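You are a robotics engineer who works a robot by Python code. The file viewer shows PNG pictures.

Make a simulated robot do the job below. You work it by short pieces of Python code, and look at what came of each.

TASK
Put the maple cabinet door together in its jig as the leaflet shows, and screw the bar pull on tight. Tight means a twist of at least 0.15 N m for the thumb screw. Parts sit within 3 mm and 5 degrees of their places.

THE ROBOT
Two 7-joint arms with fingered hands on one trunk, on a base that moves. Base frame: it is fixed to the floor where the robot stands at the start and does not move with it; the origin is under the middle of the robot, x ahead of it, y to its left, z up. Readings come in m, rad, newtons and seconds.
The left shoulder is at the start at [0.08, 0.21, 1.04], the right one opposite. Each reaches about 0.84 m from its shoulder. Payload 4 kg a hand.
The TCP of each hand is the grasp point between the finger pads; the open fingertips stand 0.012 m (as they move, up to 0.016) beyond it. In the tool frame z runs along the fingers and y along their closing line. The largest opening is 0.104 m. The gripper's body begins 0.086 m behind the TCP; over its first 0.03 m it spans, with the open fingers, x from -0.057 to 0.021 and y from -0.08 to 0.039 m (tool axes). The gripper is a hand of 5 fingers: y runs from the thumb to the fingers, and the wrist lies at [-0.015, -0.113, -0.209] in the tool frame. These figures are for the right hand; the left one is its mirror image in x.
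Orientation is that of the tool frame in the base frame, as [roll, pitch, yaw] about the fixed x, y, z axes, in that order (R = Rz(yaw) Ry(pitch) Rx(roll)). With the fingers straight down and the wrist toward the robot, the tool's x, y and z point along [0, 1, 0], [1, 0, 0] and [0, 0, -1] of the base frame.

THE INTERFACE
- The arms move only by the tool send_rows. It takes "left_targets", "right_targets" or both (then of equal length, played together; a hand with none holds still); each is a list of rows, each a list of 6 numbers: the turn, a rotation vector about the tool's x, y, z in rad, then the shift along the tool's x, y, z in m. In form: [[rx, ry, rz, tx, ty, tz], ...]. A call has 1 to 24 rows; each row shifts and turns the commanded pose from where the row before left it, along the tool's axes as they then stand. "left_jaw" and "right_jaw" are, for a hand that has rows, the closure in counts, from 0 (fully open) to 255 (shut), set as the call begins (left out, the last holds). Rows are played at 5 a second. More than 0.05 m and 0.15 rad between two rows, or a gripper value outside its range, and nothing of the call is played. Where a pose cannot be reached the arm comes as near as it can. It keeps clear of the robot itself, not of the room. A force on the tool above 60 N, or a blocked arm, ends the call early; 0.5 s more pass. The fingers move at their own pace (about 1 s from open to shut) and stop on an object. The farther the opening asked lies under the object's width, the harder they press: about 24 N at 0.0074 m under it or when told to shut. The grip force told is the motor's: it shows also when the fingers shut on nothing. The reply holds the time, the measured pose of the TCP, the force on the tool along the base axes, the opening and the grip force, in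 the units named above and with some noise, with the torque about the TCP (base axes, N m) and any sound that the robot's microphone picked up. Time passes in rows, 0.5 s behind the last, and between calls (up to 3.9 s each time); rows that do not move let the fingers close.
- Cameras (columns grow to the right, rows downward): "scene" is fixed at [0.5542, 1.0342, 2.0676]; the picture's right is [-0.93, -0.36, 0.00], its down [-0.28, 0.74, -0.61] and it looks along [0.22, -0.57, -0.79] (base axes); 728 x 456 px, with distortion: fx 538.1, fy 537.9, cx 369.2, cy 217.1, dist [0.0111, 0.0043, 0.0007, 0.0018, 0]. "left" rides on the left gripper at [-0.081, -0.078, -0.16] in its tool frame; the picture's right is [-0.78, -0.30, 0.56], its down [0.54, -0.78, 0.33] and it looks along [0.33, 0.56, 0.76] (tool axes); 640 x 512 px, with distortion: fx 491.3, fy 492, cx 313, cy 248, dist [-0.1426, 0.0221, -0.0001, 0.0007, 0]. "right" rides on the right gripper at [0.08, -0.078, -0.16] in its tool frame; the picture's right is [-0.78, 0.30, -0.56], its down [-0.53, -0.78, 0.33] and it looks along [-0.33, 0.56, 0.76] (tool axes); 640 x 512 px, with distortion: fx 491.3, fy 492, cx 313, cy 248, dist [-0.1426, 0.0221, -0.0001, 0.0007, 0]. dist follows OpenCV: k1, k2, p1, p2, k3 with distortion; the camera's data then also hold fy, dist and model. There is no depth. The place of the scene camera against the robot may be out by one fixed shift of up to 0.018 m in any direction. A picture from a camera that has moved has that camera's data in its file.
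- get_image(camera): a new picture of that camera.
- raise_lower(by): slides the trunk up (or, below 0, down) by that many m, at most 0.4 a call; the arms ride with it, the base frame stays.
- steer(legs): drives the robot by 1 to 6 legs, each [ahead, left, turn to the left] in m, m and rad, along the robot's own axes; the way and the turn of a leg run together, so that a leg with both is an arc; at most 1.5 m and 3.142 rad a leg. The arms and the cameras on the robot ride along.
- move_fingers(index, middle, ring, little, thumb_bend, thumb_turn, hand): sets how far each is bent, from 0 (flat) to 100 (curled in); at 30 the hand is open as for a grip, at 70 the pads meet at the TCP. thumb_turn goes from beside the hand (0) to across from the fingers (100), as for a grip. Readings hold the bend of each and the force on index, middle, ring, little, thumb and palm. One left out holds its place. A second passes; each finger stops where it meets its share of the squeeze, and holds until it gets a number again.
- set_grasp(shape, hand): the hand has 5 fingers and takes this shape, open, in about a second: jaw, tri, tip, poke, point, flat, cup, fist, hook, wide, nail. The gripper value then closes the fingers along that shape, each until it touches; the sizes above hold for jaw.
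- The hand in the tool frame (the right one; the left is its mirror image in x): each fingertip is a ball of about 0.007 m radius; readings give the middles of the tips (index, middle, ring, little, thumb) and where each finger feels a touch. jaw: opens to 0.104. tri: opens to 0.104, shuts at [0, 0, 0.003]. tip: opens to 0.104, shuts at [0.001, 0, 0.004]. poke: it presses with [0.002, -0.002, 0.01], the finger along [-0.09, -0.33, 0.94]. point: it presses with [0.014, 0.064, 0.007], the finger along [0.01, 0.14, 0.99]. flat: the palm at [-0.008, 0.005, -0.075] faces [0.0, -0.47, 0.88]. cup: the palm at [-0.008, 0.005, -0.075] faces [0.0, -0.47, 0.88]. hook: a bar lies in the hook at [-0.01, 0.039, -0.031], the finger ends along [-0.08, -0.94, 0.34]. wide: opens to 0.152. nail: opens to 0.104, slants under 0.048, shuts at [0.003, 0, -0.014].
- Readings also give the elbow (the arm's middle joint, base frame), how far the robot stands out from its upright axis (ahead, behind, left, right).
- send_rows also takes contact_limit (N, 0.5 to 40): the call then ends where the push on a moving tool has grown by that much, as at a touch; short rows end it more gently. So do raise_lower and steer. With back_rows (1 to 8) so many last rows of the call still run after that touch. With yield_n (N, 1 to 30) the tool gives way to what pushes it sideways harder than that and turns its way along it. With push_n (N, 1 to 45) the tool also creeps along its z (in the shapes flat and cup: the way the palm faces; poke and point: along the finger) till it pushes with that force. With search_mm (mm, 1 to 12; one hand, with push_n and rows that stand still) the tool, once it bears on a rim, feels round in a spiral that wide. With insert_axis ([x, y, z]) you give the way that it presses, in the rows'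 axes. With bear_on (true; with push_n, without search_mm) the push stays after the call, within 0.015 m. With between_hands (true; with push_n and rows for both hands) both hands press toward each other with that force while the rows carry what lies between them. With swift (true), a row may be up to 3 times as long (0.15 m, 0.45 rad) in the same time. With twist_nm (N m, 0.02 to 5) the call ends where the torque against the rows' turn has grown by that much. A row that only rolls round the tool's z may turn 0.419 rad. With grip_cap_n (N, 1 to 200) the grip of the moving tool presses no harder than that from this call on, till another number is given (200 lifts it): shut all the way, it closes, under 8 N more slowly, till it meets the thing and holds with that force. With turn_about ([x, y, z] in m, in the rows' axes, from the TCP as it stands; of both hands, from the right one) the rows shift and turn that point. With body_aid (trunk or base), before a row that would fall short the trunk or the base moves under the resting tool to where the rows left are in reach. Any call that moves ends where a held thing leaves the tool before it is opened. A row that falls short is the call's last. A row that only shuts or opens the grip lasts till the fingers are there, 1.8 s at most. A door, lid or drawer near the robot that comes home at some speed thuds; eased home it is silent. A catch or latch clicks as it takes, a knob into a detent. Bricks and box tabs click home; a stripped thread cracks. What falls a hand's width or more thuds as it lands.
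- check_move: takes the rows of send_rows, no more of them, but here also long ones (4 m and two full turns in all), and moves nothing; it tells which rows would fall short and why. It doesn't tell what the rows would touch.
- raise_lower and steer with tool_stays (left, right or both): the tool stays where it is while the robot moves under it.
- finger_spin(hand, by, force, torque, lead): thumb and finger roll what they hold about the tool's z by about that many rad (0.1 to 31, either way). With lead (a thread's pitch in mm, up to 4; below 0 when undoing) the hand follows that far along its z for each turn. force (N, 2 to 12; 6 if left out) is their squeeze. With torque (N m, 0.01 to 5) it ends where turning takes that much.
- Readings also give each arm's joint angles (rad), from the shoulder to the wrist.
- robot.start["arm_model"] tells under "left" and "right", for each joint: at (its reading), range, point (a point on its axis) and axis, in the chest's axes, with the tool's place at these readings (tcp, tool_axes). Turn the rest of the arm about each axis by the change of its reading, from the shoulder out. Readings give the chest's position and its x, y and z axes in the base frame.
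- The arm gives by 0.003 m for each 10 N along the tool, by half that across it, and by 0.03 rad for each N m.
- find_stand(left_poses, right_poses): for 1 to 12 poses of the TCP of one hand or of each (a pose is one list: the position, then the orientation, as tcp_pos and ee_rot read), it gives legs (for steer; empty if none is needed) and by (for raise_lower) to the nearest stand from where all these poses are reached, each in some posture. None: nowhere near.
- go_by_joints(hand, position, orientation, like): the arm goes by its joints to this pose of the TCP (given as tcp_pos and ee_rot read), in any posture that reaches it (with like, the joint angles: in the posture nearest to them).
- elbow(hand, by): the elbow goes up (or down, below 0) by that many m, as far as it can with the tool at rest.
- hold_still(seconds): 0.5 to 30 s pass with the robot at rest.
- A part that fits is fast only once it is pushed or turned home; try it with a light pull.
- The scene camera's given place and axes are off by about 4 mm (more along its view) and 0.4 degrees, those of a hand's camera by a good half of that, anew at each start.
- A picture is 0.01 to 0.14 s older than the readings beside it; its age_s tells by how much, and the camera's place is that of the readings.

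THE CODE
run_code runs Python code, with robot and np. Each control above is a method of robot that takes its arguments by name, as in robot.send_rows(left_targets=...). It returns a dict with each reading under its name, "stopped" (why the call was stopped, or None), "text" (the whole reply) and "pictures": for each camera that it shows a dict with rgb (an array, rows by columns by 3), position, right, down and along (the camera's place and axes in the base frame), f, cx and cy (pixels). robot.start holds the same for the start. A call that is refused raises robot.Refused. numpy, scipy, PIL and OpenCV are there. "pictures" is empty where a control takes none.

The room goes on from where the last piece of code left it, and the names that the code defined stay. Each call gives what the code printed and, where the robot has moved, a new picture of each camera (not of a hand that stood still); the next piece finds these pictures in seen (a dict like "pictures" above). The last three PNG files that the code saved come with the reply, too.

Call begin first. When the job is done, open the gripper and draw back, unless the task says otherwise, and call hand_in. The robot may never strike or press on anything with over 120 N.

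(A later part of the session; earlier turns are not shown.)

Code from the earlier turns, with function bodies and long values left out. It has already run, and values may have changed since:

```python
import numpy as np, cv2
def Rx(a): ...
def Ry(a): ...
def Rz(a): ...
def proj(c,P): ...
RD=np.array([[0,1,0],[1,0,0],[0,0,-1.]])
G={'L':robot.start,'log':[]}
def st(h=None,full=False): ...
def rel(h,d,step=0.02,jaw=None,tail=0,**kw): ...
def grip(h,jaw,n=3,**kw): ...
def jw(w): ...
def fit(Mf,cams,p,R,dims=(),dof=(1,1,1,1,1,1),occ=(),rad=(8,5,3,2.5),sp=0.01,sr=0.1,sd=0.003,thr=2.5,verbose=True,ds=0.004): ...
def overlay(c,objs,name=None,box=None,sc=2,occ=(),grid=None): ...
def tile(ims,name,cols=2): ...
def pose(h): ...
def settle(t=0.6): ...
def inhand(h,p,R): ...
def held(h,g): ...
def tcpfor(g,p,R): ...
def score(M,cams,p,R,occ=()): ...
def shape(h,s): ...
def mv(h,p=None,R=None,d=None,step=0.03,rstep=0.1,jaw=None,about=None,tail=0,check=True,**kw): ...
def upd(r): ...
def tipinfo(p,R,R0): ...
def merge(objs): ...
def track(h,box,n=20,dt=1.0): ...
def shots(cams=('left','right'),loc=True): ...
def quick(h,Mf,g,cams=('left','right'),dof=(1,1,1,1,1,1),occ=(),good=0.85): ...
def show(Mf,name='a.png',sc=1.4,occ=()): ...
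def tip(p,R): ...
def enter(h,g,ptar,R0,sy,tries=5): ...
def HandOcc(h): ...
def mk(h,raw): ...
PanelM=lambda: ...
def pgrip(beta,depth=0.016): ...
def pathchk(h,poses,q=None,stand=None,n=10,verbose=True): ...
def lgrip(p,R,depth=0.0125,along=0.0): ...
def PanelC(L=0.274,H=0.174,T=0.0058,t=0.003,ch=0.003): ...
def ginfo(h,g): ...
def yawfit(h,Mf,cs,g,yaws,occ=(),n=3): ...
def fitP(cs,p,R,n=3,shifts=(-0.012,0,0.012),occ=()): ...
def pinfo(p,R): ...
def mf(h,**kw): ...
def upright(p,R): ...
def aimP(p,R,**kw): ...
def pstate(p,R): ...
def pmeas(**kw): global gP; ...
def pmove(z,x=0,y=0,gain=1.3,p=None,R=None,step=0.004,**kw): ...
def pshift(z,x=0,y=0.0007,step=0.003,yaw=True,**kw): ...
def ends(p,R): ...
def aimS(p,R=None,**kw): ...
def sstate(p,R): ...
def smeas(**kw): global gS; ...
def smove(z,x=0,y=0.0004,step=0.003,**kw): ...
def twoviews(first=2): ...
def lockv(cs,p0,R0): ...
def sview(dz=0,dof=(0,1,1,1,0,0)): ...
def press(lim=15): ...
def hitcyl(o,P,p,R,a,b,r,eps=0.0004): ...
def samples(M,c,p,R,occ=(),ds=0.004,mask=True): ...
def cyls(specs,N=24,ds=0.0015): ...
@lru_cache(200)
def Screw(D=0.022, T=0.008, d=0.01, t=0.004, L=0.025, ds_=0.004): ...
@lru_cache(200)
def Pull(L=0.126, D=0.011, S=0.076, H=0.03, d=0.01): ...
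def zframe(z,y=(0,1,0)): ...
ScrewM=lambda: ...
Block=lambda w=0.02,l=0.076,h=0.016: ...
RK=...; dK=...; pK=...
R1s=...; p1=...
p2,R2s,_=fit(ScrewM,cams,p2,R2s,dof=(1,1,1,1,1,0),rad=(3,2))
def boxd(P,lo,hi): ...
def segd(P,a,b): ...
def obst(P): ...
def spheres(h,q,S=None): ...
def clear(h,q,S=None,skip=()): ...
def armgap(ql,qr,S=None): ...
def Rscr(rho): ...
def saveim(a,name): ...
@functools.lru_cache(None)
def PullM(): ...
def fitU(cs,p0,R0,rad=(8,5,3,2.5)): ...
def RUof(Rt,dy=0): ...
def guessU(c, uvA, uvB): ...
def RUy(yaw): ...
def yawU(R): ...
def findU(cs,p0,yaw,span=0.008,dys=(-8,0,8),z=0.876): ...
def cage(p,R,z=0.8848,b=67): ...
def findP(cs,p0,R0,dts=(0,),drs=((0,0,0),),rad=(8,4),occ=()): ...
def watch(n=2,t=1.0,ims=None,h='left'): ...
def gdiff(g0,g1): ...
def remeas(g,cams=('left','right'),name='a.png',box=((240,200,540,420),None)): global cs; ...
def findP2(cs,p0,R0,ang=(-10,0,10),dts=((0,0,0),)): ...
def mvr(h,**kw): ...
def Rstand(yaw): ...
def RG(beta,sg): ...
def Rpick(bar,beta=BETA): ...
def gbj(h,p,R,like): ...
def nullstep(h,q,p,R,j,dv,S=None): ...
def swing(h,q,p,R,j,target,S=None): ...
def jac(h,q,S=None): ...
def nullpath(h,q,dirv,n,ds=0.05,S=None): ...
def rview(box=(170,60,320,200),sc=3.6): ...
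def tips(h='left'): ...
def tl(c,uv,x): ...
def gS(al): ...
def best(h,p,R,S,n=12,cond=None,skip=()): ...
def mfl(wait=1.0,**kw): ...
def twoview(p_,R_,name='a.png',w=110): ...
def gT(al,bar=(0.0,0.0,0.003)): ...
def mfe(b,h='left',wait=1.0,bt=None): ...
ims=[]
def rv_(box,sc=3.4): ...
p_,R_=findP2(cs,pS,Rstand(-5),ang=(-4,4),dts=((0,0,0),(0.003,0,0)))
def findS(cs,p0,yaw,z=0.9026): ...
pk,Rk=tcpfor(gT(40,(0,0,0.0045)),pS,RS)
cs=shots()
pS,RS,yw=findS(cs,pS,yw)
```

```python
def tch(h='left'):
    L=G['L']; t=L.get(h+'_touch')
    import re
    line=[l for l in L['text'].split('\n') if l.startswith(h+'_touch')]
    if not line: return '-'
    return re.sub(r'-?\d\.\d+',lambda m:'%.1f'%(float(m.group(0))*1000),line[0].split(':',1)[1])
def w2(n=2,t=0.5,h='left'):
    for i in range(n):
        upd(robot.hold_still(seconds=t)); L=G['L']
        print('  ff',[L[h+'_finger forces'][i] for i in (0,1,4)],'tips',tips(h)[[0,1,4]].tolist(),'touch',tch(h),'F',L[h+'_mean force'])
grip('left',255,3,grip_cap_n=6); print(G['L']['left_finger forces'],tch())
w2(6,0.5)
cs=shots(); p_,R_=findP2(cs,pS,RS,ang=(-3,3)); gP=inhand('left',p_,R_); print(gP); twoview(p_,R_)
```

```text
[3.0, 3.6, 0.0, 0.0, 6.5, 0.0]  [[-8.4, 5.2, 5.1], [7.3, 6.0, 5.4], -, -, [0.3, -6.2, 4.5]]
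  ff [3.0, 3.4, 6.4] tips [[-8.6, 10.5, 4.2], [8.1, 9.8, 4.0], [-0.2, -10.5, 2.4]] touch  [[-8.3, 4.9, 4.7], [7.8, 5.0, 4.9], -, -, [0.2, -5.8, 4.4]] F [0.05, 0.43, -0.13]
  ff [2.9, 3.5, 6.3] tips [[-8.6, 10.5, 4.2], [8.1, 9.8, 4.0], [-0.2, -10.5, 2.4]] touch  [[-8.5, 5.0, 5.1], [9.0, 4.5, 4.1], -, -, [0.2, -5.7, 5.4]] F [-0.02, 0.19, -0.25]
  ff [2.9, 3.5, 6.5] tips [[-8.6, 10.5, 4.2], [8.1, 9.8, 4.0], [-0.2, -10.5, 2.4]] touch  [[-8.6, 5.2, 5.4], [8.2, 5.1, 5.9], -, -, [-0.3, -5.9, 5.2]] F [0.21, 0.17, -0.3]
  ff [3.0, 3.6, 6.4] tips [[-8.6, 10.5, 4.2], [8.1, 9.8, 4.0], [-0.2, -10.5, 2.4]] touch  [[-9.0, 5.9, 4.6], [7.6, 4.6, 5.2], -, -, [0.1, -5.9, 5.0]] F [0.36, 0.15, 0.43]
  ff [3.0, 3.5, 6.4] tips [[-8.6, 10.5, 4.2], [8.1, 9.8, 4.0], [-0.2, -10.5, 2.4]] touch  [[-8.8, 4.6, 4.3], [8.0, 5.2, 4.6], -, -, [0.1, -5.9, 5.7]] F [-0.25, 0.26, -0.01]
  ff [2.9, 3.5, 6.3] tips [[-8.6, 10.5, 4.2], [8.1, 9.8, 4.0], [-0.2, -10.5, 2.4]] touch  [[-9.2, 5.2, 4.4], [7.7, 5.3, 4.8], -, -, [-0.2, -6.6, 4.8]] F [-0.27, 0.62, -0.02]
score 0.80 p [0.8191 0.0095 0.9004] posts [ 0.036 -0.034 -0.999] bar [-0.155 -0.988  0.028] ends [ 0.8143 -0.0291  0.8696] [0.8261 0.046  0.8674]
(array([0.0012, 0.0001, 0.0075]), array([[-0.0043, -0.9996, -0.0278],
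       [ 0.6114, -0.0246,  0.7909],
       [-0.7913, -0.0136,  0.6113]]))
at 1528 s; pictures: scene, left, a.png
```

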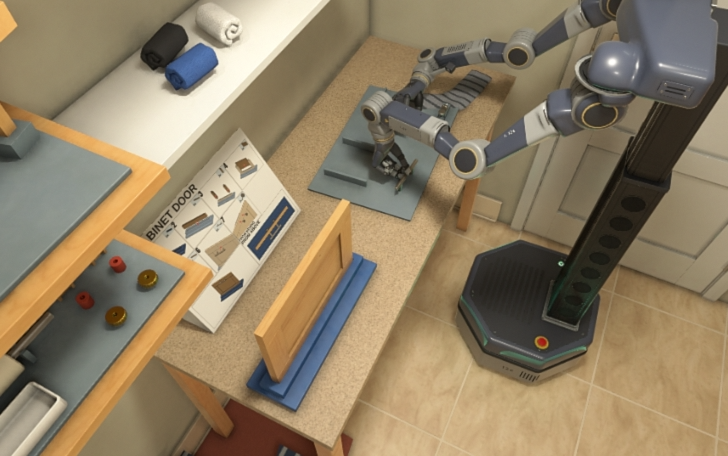

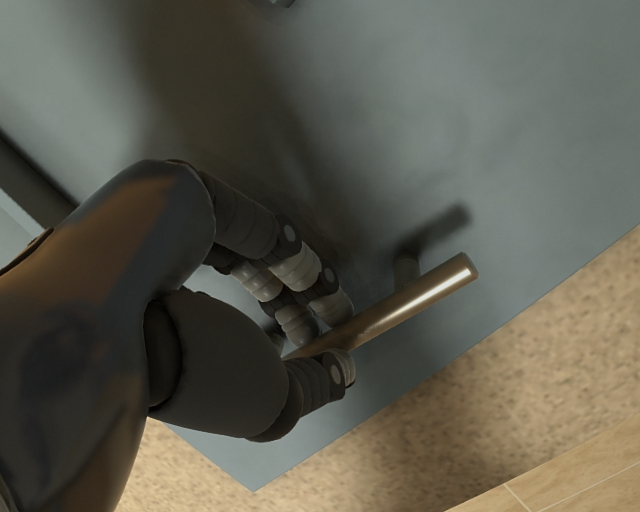

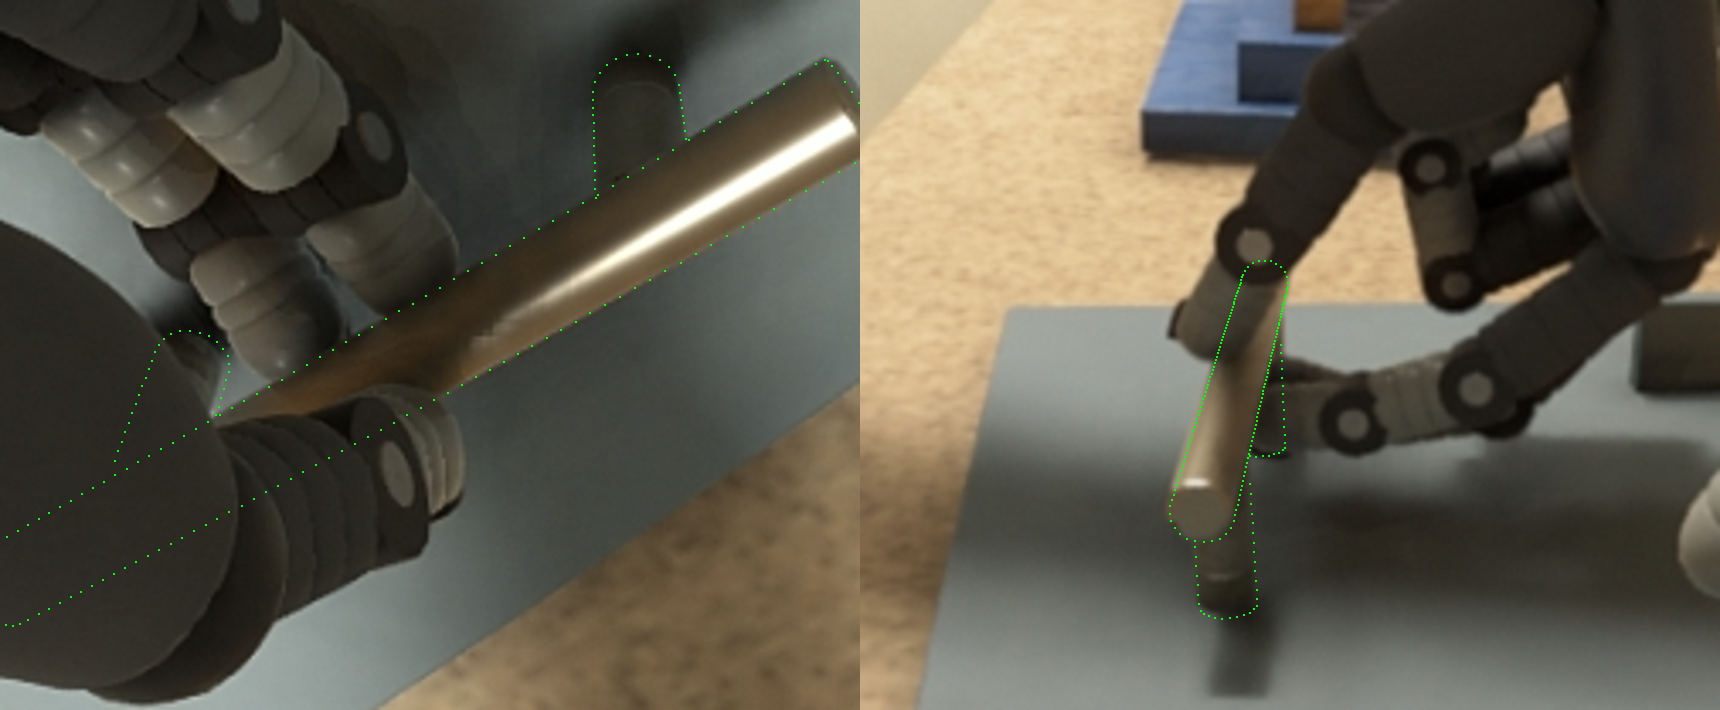

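```python
grip('left',jw(0.016),5); settle()
pl,Rl=pose('left')
rel('left',Rl@np.array([0.0005,0.0002,0.0018]),step=0.001); settle()
grip('left',255,3,grip_cap_n=6)
w2(4,0.5)
cs=shots(); p_,R_=findP2(cs,pS,RS,ang=(-3,3)); gP=inhand('left',p_,R_); print(gP); twoview(p_,R_)
```

```text
ff [3.1, 4.2, 7.1] tips [[-8.7, 9.2, 4.5], [7.8, 11.2, 4.4], [-0.4, -11.6, 3.0]] touch  [[-8.6, 5.3, 4.2], [9.2, 4.9, 4.1], -, -, [-0.1, -5.1, 2.8]] F [-0.03, 0.24, -0.08]
  ff [3.3, 4.2, 7.1] tips [[-8.7, 9.2, 4.5], [7.8, 11.2, 4.4], [-0.4, -11.6, 3.0]] touch  [[-8.4, 4.9, 3.7], [8.5, 4.6, 4.1], -, -, [0.1, -6.0, 3.0]] F [0.12, -0.03, 0.2]
  ff [3.3, 4.2, 7.1] tips [[-8.7, 9.2, 4.5], [7.8, 11.2, 4.4], [-0.4, -11.6, 3.0]] touch  [[-9.1, 5.3, 3.6], [8.8, 4.8, 4.1], -, -, [-0.9, -6.1, 3.0]] F [0.3, 0.01, -0.22]
  ff [3.4, 4.2, 7.1] tips [[-8.7, 9.2, 4.5], [7.8, 11.2, 4.4], [-0.4, -11.6, 3.0]] touch  [[-8.8, 4.9, 3.7], [9.2, 4.8, 4.4], -, -, [-0.5, -5.8, 2.6]] F [0.22, 0.35, -0.23]
score 0.82 p [0.8202 0.0089 0.9015] posts [-0.017 -0.022 -1.   ] bar [-0.168 -0.985  0.025] ends [ 0.8132 -0.0293  0.8704] [0.826  0.0456 0.8686]
(array([0.0004, 0.0001, 0.0041]), array([[-0.0195, -0.9995, -0.0232],
       [ 0.6527, -0.0303,  0.757 ],
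       [-0.7574, -0.0004,  0.653 ]]))
at 1535 s; pictures: scene, a.png
```

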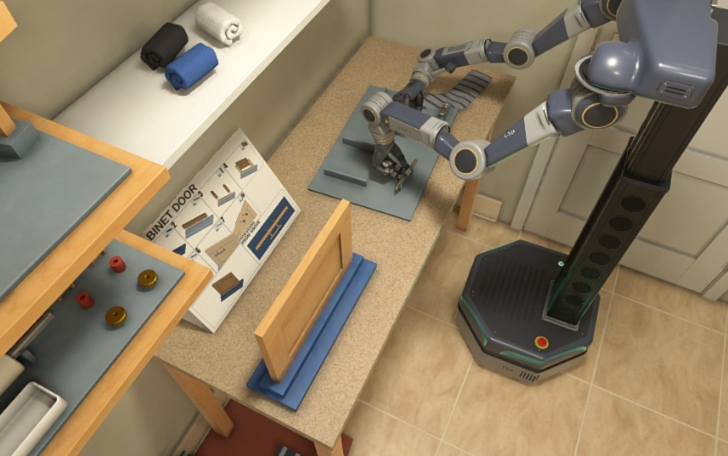

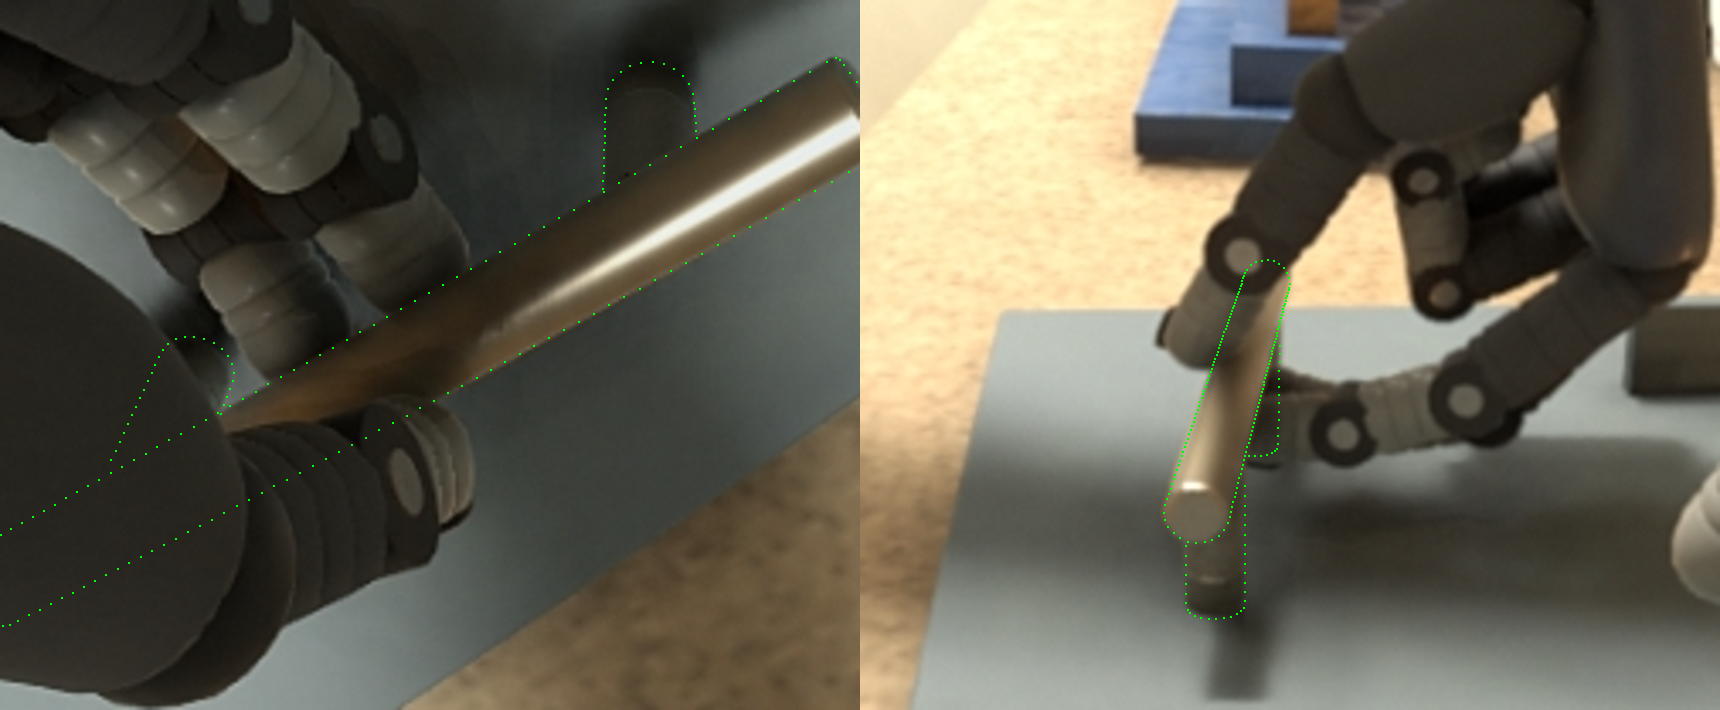

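```python
mvr('left',d=[0,0,0.005],step=0.001); settle(); w2(3,2.0)
cs=shots(); p_,R_=findP2(cs,*held('left',gP),ang=(0,)); g1=inhand('left',p_,R_); print('change',gdiff(gP,g1))
mvr('left',d=[0,0,-0.005],step=0.001); settle(); w2(1,1.0)
for i in range(3):
    mvr('left',d=[0,0,-0.001],step=0.001); settle(); w2(1,1.0)
mvr('left',d=[0,0,0.008],step=0.001); settle(); w2(2,1.0)
cs=shots(); p_,R_=findP2(cs,*held('left',gP),ang=(0,)); g2=inhand('left',p_,R_); print('change',gdiff(g1,g2)); twoview(p_,R_)
```

```text
ff [3.5, 3.6, 6.3] tips [[-8.7, 9.2, 4.5], [8.8, 11.0, 3.8], [-0.4, -11.6, 3.0]] touch  [[-8.9, 5.2, 3.7], [9.8, 6.2, 4.2], -, -, [-0.7, -6.3, 3.6]] F [0.06, -0.03, -1.24]
  ff [3.5, 3.7, 6.4] tips [[-8.7, 9.2, 4.5], [8.8, 11.0, 3.8], [-0.4, -11.6, 3.0]] touch  [[-9.1, 4.7, 3.6], [9.6, 5.7, 5.6], -, -, [0.0, -6.4, 3.1]] F [-0.03, -0.13, -1.16]
  ff [3.5, 3.6, 6.3] tips [[-8.7, 9.2, 4.5], [8.8, 11.0, 3.8], [-0.4, -11.6, 3.0]] touch  [[-8.9, 5.1, 3.8], [9.3, 5.8, 4.8], -, -, [0.2, -6.2, 3.0]] F [0.05, -0.03, -1.07]
score 0.80 p [0.8189 0.01   0.9055] posts [-0.021 -0.012 -1.   ] bar [-0.149 -0.989  0.015] ends [ 0.8125 -0.028   0.874 ] [0.8239 0.0472 0.8729]
change (array([0.4, 0.4, 1.6]), array([ 0.6, -0.3, -1.1]))
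  ff [3.5, 3.6, 6.4] tips [[-7.4, 9.9, 4.2], [8.4, 10.7, 4.7], [0.3, -10.2, 3.1]] touch  [[-8.1, 5.1, 3.9], [8.5, 6.0, 5.2], -, -, [1.1, -6.7, 3.0]] F [-0.17, -0.16, -0.89]
  ff [3.5, 3.5, 6.4] tips [[-7.4, 9.9, 4.2], [8.4, 10.7, 4.7], [0.3, -10.2, 3.1]] touch  [[-8.3, 5.1, 4.2], [9.2, 5.9, 5.2], -, -, [1.6, -5.5, 3.6]] F [0.0, -0.18, -1.12]
  ff [3.5, 2.9, 7.5] tips [[-8.7, 10.2, 3.7], [9.9, 10.8, 4.6], [0.3, -10.2, 3.1]] touch  [[-9.7, 5.2, 5.6], [9.3, 4.7, 4.9], -, -, [1.1, -6.2, 3.2]] F [0.11, 0.83, 1.1]
  ff [3.5, 2.9, 7.5] tips [[-7.6, 10.4, 3.6], [9.0, 10.0, 4.5], [1.1, -12.0, 2.6]] touch  [[-7.5, 4.3, 3.5], [9.1, 4.7, 3.9], -, -, [0.5, -6.0, 2.5]] F [-0.05, 0.4, 1.42]
  ff [3.4, 3.7, 6.2] tips [[-9.0, 10.6, 4.4], [9.1, 10.4, 4.9], [0.3, -11.8, 3.2]] touch  [[-9.2, 4.9, 4.0], [9.1, 4.5, 4.5], -, -, [1.5, -5.9, 3.3]] F [0.14, 0.07, -1.21]
  ff [3.3, 3.7, 6.2] tips [[-9.0, 10.6, 4.4], [9.1, 10.4, 4.9], [0.3, -11.8, 3.2]] touch  [[-9.0, 4.4, 4.6], [8.6, 5.3, 5.0], -, -, [1.0, -6.5, 2.8]] F [-0.24, -0.08, -1.38]
score 0.83 p [0.8209 0.0092 0.9071] posts [-0.093 -0.016 -0.996] bar [-0.158 -0.987  0.031] ends [ 0.8119 -0.0288  0.8764] [0.8239 0.0462 0.874 ]
change (array([-0. , -0.1, -1.5]), array([-0.9, -4. ,  0.5]))
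at 1558 s; pictures: scene, left, a.png
```

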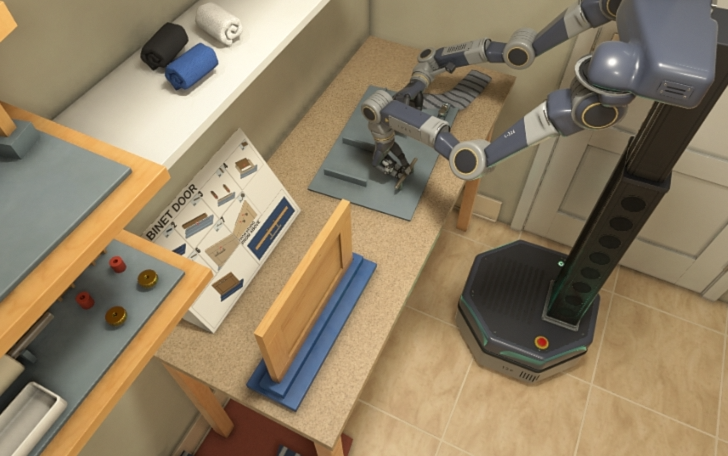

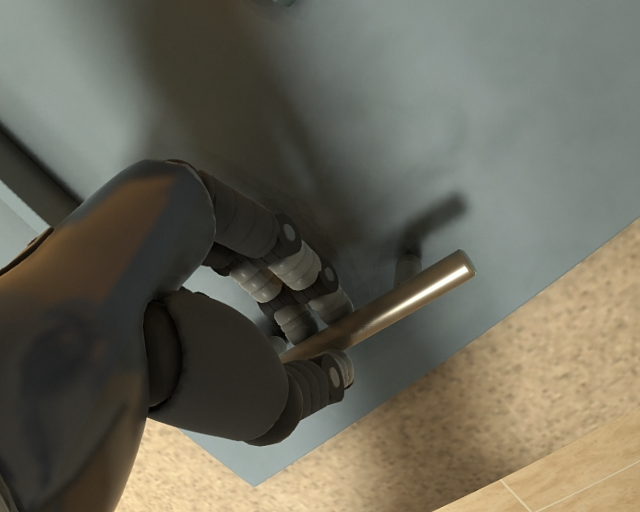

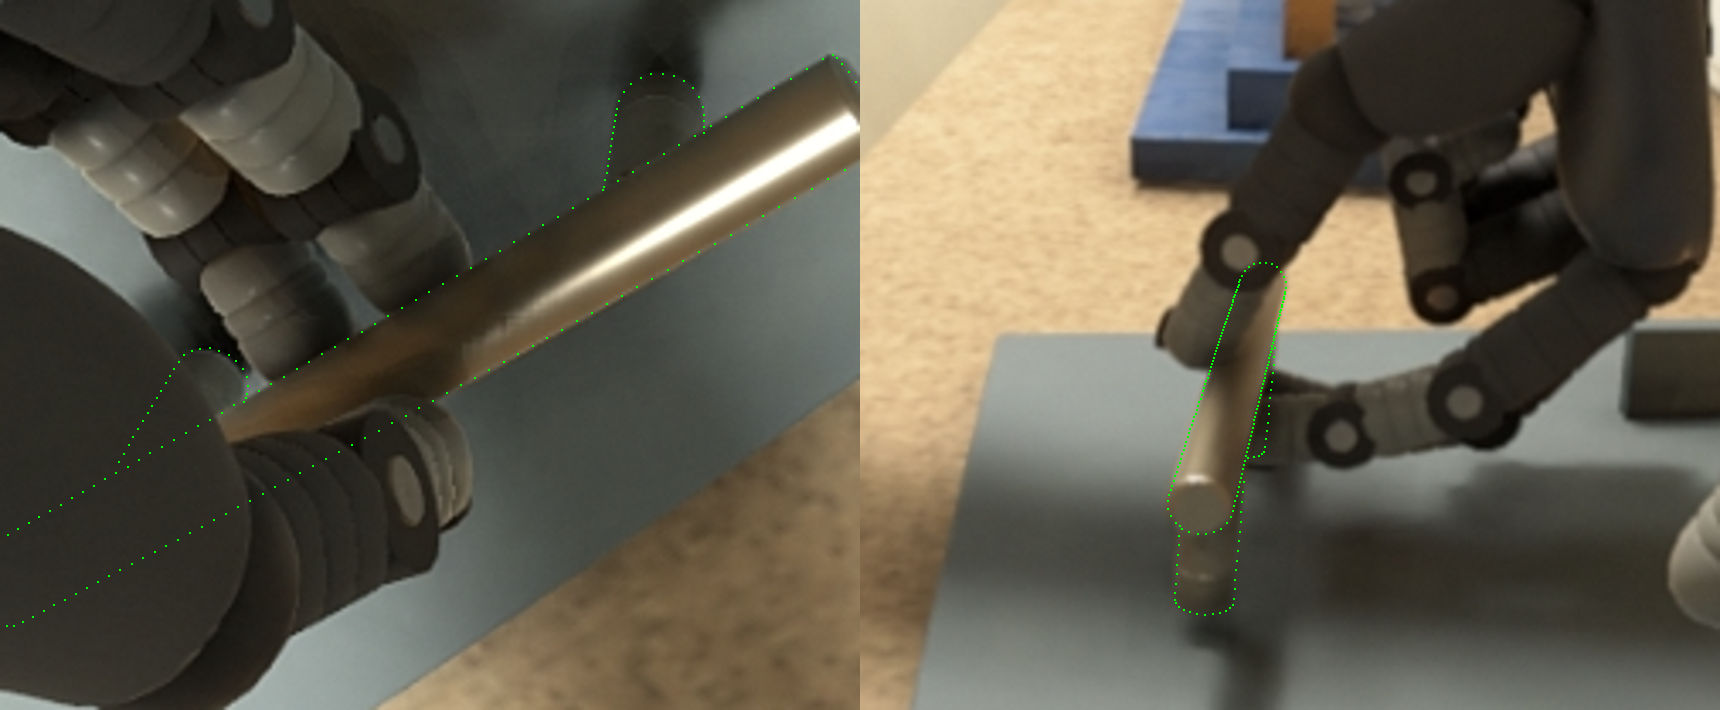

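```python
gP=g2
mv('right',d=[-0.03,-0.03,0.03],step=0.01)
def pullpose(p,tilt,yaw): return np.array(p),Rz(yaw)@Ry(-tilt)@Rstand(0)
seq=[((0.825,0.02,0.918),30,-15),((0.83,0.04,0.92),60,-22),((0.835,0.06,0.925),90,-25)]
pathchk('left',[tcpfor(gP,*pullpose(*s)) for s in seq])
for s in seq:
    pt,Rt=tcpfor(gP,*pullpose(*s))
    mv('left',p=pt,R=Rt,step=0.004,rstep=0.03); settle(); w2(1,1.0)
    if G['L']['left_finger forces'][4]<3: break
st('left',True)
cs=shots(); p_,R_=findP2(cs,*held('left',gP),ang=(-4,4)); g2=inhand('left',p_,R_); print('change',gdiff(gP,g2)); twoview(p_,R_)
```

```text
left [0.825 0.019 0.922] err 0.0000 margin 0.37 q [ 0.88  0.84 -1.56  1.52  0.64 -1.21  0.48] elbow [0.551 0.244 1.149]
left [0.828 0.04  0.924] err 0.0000 margin 0.37 q [ 0.94 -0.05 -0.7   1.69  0.52 -0.9  -0.73] elbow [0.388 0.051 1.05 ]
left [0.832 0.061 0.928] err 0.0000 margin 0.37 q [ 0.94 -0.15 -0.37  1.44  1.55 -0.9  -1.79] elbow [0.371 0.021 1.055]
  ff [3.4, 3.4, 6.6] tips [[-9.0, 10.6, 4.4], [8.2, 10.5, 3.9], [-0.6, -12.5, 2.8]] touch  [[-8.9, 4.9, 4.3], [8.2, 5.0, 5.6], -, -, [0.3, -6.5, 3.1]] F [0.18, 0.03, -1.25]
  ff [3.3, 2.9, 6.2] tips [[-9.5, 10.0, 4.2], [8.4, 10.1, 5.6], [0.3, -11.8, 2.5]] touch  [[-8.8, 4.2, 4.0], [7.9, 5.0, 3.6], -, -, [-0.7, -6.1, 2.6]] F [-0.18, -0.25, -1.05]
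  ff [3.0, 3.3, 7.1] tips [[-9.5, 10.0, 4.2], [8.4, 10.1, 5.6], [0.3, -11.8, 2.5]] touch  [[-8.8, 4.6, 4.5], [7.9, 5.1, 4.7], -, -, [-0.3, -6.4, 2.5]] F [0.02, 0.14, -1.15]
left p [0.8312 0.0606 0.9283] z [ 0.647 -0.285 -0.707] y [ 0.652 -0.273  0.707] F [0.0, -1.3, -1.0] T [0.02, -0.01, -0.02] open 0.0047 g 6.1 ff [3.0, 3.3, 0.0, 0.0, 7.1, 0.0]
   q [1.122, -0.173, -0.515, 1.447, 1.511, -0.941, -1.801] elbow [0.3737, 0.0115, 1.0611] bend [67.0, 67.0, 100.0, 100.0, 68.0, 100.0] 
   tips [[-0.0095, 0.01, 0.0042], [0.0084, 0.0101, 0.0056], [0.0252, -0.004, -0.0661], [0.0375, -0.0043, -0.0703], [0.0003, -0.0118, 0.0025]] 
base [0.3249, -0.1394, -0.047] chest [0.3299, -0.14, 1.351] t 1577.0
score 0.96 p [0.8328 0.0589 0.9246] posts [ 0.911 -0.41  -0.038] bar [-0.41  -0.912 -0.004] ends [0.8464 0.0112 0.9232] [0.8775 0.0805 0.9235]
change (array([-1.1, -0.8, -0.2]), array([ 0.8, -2.1,  0.1]))
at 1577 s; pictures: scene, right, left, a.png
```

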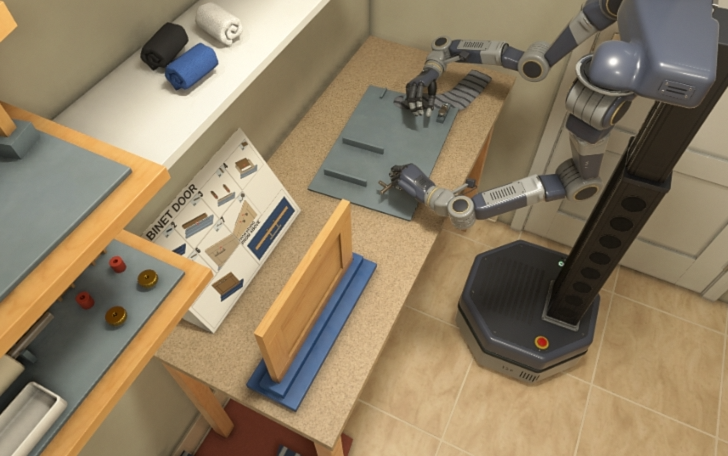

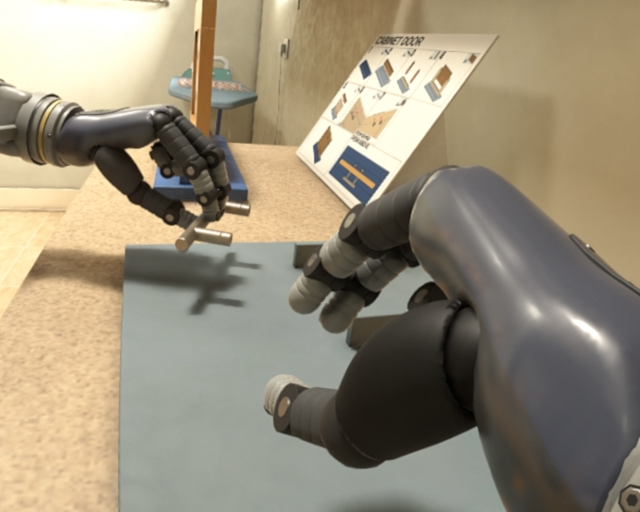

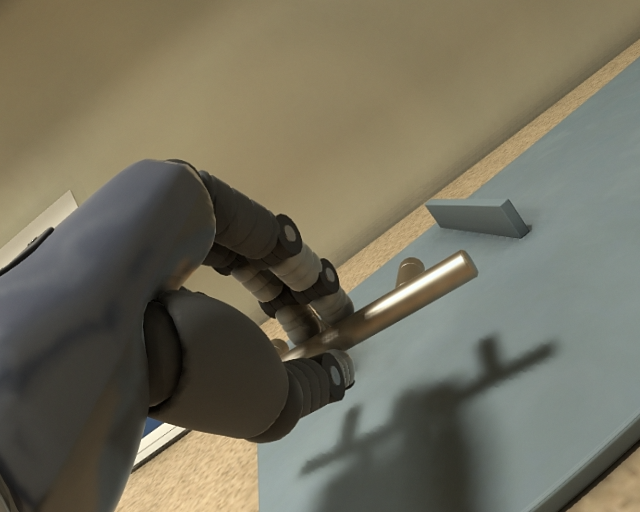

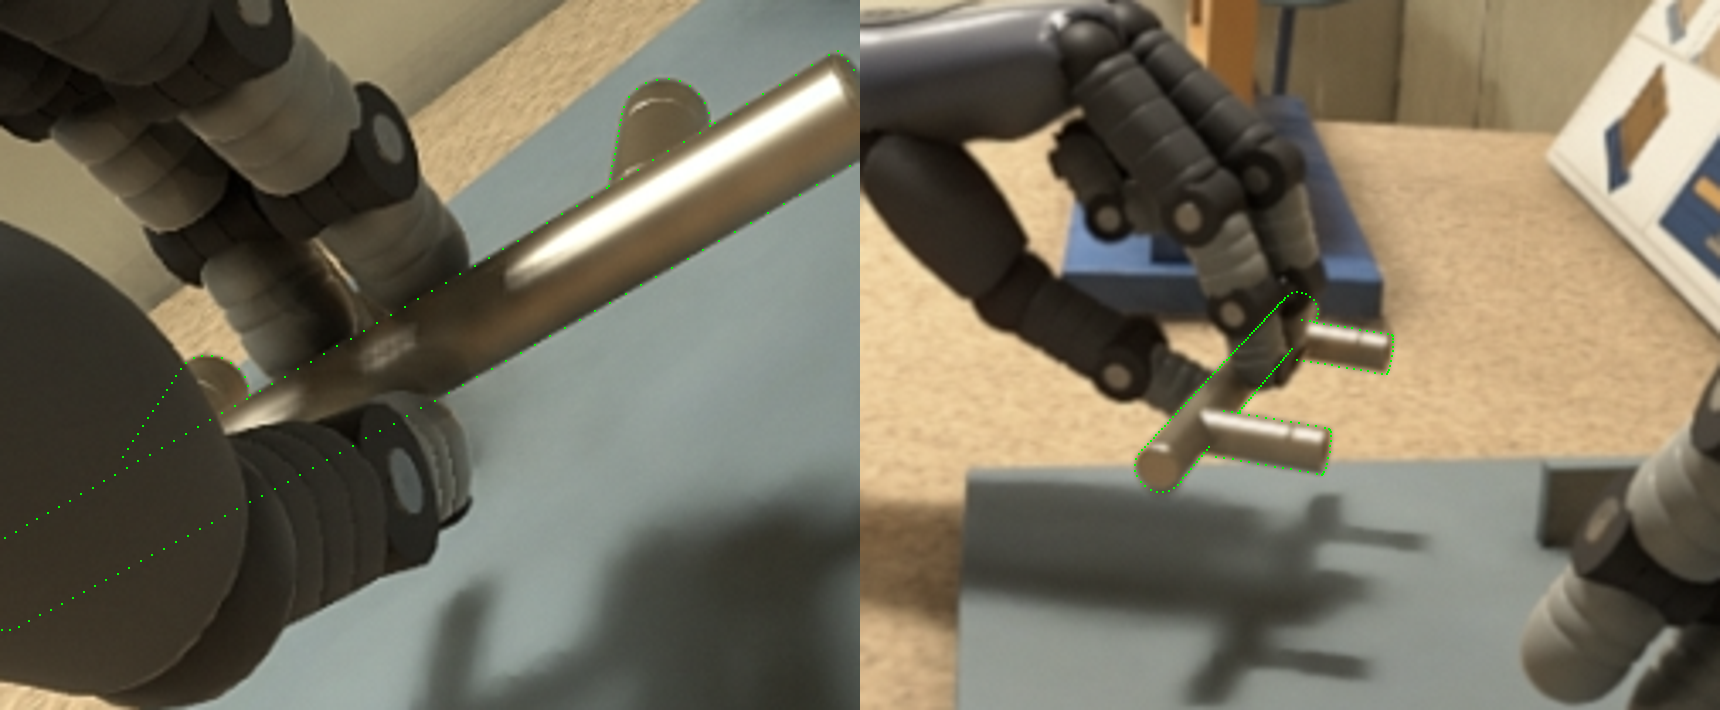

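```python
gP=g2
print(p1,R1s.round(3),p2)
Rs1=zframe(R1s[:,2],np.array([1.,0,0])); print(Rs1.round(3))
mv('right',p=[0.80,-0.25,1.02],R=Rz(20)@RD,step=0.02,rstep=0.08)
shape('right','tip'); 
grip('right',jw(0.034),5); print(tips('right'))
mv('right',p=p1-Rs1[:,2]*0.05,R=Rs1,step=0.015,rstep=0.08); settle(); st('right',True)
cs=shots(('right',))
r=fit(ScrewM,cs,p1,R1s,dof=(1,1,0,0,0,0))
c=cs[0]; uv=np.array(proj(c,p1)).ravel()
overlay(c,[(ScrewM(),r[0],r[1])],name='a.png',box=(int(uv[0]-90),int(uv[1]-80),int(uv[0]+110),int(uv[1]+80)),sc=5)
w2(1,0.5)
```

```text
[ 0.7945 -0.2791  0.9075] [[-0.     1.    -0.005]
 [ 0.994 -0.    -0.108]
 [-0.108 -0.005 -0.994]] [ 0.7934 -0.308   0.9011]
[[ 0.     1.    -0.005]
 [ 0.994 -0.    -0.108]
 [-0.108 -0.005 -0.994]]
[[ -0.1  24.2   3.8]
 [ -8.8  -4.7 -47.5]
 [-25.1  -7.2 -56. ]
 [-37.5  -7.7 -62. ]
 [  0.  -24.    2.6]]
right p [ 0.795  -0.2737  0.9576] z [-0.004 -0.11  -0.994] y [ 1.     0.008 -0.005] F [-0.3, 0.4, -0.9] T [0.03, -0.01, -0.01] open 0.0325 g 0.1 ff [0.0, 0.0, 0.1, 0.0, 0.1, 0.1]
   q [-0.113, 0.141, -0.251, 1.772, -0.246, -1.321, 0.269] elbow [0.4178, -0.3575, 1.0506] bend [56.0, 93.0, 95.0, 96.0, 58.0, 100.0] 
   tips [[-0.0001, 0.0242, 0.0038], [-0.0088, -0.0047, -0.0475], [-0.0251, -0.0072, -0.056], [-0.0375, -0.0077, -0.062], [0.0, -0.024, 0.0026]] 
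base [0.3249, -0.1394, -0.047] chest [0.3283, -0.1394, 1.3496] t 1586.6
fit p [ 0.7954 -0.2808  0.9077] dp [ 0.9 -1.7  0.2] drot(obj,deg) [0. 0. 0.] dims [] res [(43, 0.89)]
  ff [3.3, 2.6, 6.7] tips [[-9.4, 8.8, 3.5], [8.4, 10.1, 5.6], [-0.3, -11.4, 3.9]] touch  [[-9.3, 3.4, 3.5], [9.3, 5.4, 4.2], -, -, [0.0, -5.3, 4.1]] F [-0.12, 0.04, -1.38]
at 1587 s; pictures: scene, right, a.png
```

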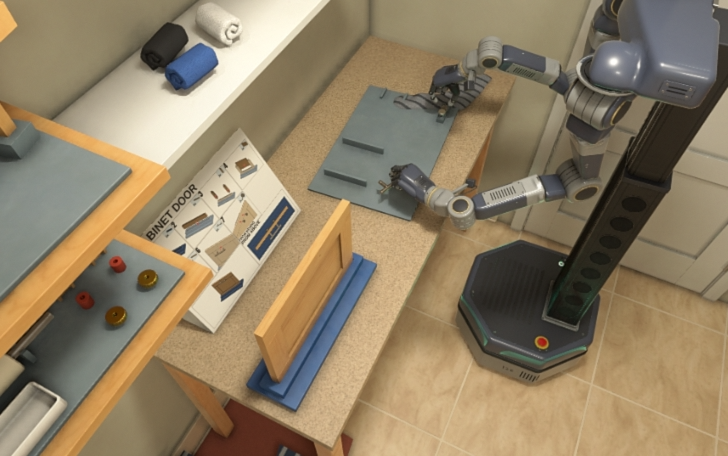

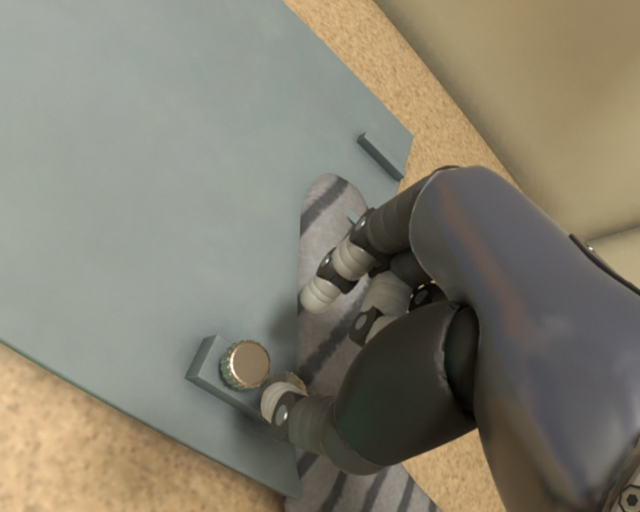

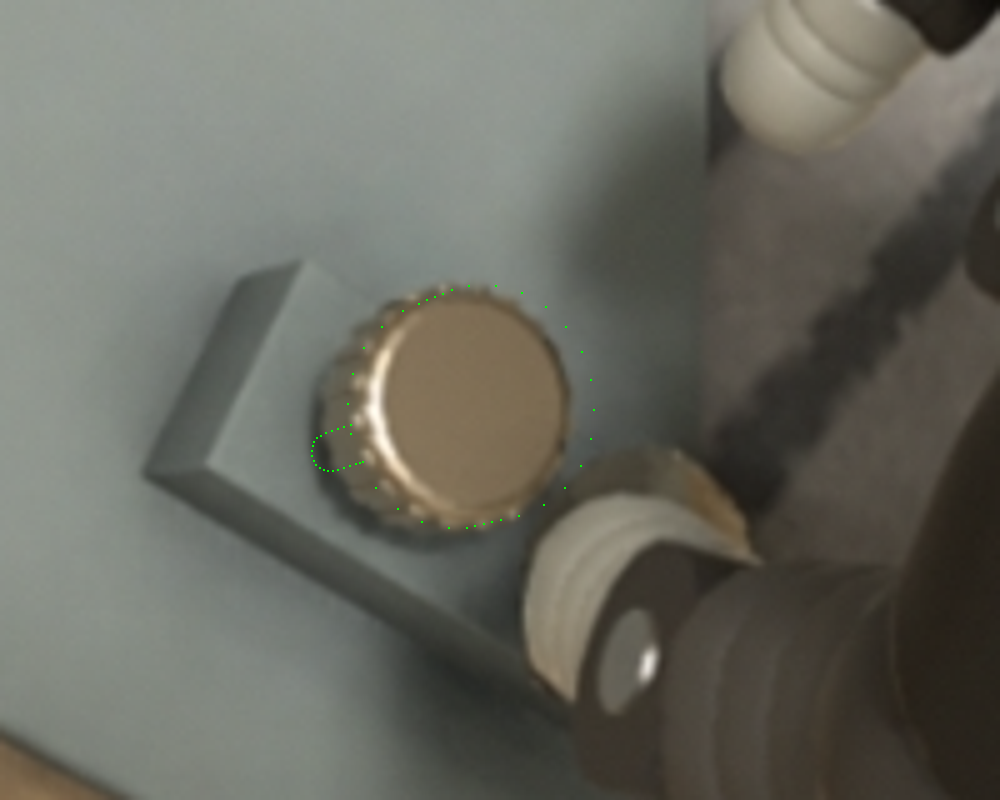

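```python
VS=[cs[0]]
for dp,Rr_ in (([0.0,-0.035,0.01],Rx(-20)@Rs1),([0.02,0.0,0.01],Rz(55)@Rs1)):
    mv('right',p=p1-Rs1[:,2]*0.05+dp,R=Rr_,step=0.015,rstep=0.08); settle()
    VS.append(shots(('right',))[0])
print([c['located'] for c in VS])
pk_,Rk_,_=fit(lambda:Block(*dK),VS,pK,RK,dof=(1,1,1,0,0,1),occ=[(ScrewM(),p1,R1s)])
def findScr(cams,p0,R0,dof=(1,1,1,0,0,0),span=0.003,occ=()):
    best=[]
    for dx in (-span,0,span):
        for dy in (-span,0,span):
            try: p_,R_,_=fit(ScrewM,cams,p0+R0@[dx,dy,0],R0,dof=dof,verbose=False,rad=(6,3,2),occ=occ)
            except Exception: continue
            best.append((score(ScrewM(),cams,p_,R_,occ=occ),p_,R_))
    best.sort(key=lambda t:-t[0]); s,p_,R_=best[0]; print('screw score %.2f'%s,p_.round(4),R_[:,2].round(3)); return p_,R_
ps,Rs=findScr(VS,p1,R1s,occ=[(Block(*dK),pk_,Rk_)])
def sview(cams,ps,Rs,name='a.png',w=55,extra=(),occ=()):
    ims=[]
    for c in cams:
        uv=np.array(proj(c,ps+Rs[:,2]*0.01)).ravel(); ims.append(overlay(c,[(ScrewM(),ps,Rs)]+list(extra),box=(int(uv[0]-w),int(uv[1]-w),int(uv[0]+w),int(uv[1]+w)),sc=300/w,occ=occ))
    tile(ims,name,cols=3)
sview(VS,ps,Rs,extra=[(Block(*dK),pk_,Rk_)])
```

```text
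[(np.float64(0.0008811984072228475), np.float64(0.0018258843432411255)), (np.float64(0.001183538272922436), np.float64(0.0025943480552132812)), (np.float64(0.0003670696023658635), np.float64(0.0009783063673460752))]
fit p [ 0.7942 -0.3063  0.8885] dp [-0.3  0.2 -0.8] drot(obj,deg) [ 0.    0.   -0.13] dims [] res [(78, 0.26), (139, 0.46), (110, 0.22)]
screw score 0.97 [ 0.7942 -0.279   0.9068] [-0.005 -0.108 -0.994]
at 1593 s; pictures: scene, right, a.png
```

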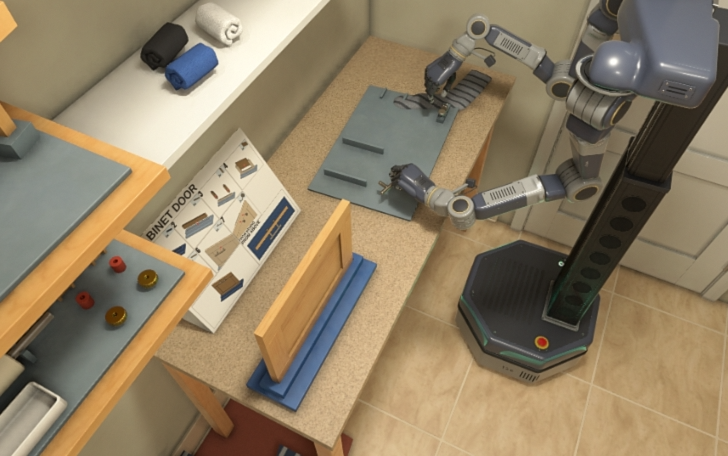

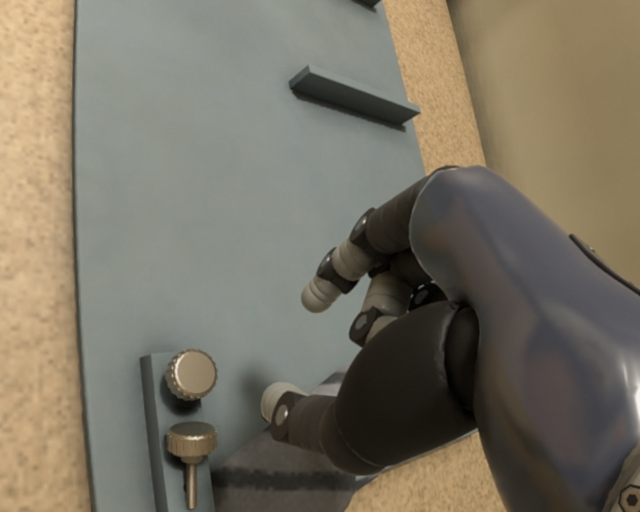

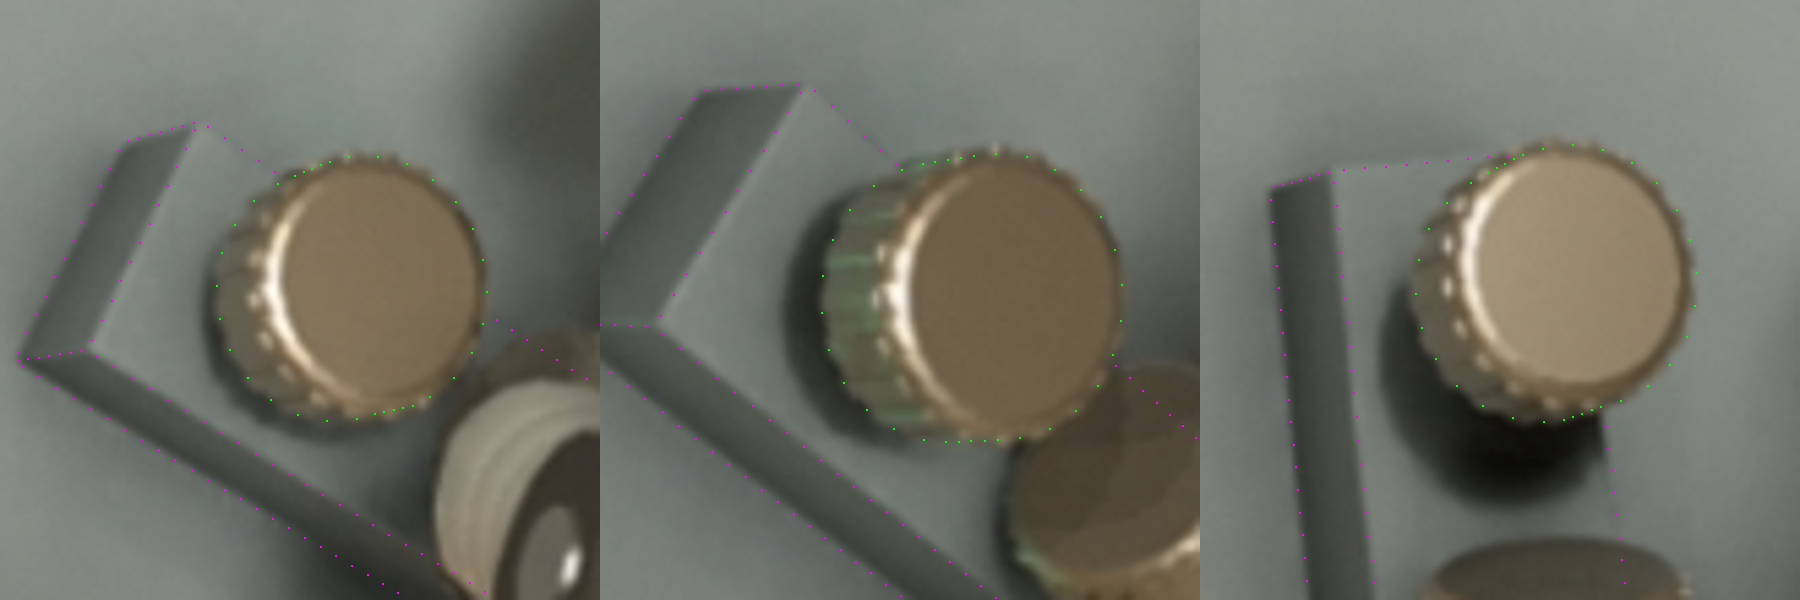

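```python
p1,R1s=ps,Rs; pK,RK=pk_,Rk_
BLK=(Block(*dK),pK,RK)
mv('right',p=p1-Rs1[:,2]*0.04,R=Rs1,step=0.015,rstep=0.08)
grip('right',jw(0.030),4)
mv('right',p=p1-Rs1[:,2]*0.018,R=Rs1,step=0.005); settle()
cs=shots(('right',)); a=cs[0]; p_,R_=findScr(cs,p1,R1s,dof=(1,1,0,0,0,0),occ=[BLK]); print(inhand('right',p_,R_)[0])
mv('right',p=p_-Rs1[:,2]*0.0038,R=Rs1,step=0.003); settle()
cs=shots(('right',)); p_,R_=findScr(cs,p1,R1s,dof=(1,1,0,0,0,0),occ=[BLK]); print(inhand('right',p_,R_)[0],tips('right')[[0,4]])
sview([a,cs[0]],p_,R_,extra=[BLK],occ=[BLK],w=80)
```

```text
screw score 0.96 [ 0.7946 -0.279   0.9068] [-0.005 -0.108 -0.994]
[ 0.0006 -0.0001  0.0188]
screw score 0.92 [ 0.794  -0.2791  0.9068] [-0.005 -0.108 -0.994]
[-0.0001 -0.001   0.0039] [[ -0.2  22.6   3.7]
 [  0.3 -23.    3.4]]
at 1601 s; pictures: scene, right, a.png
```

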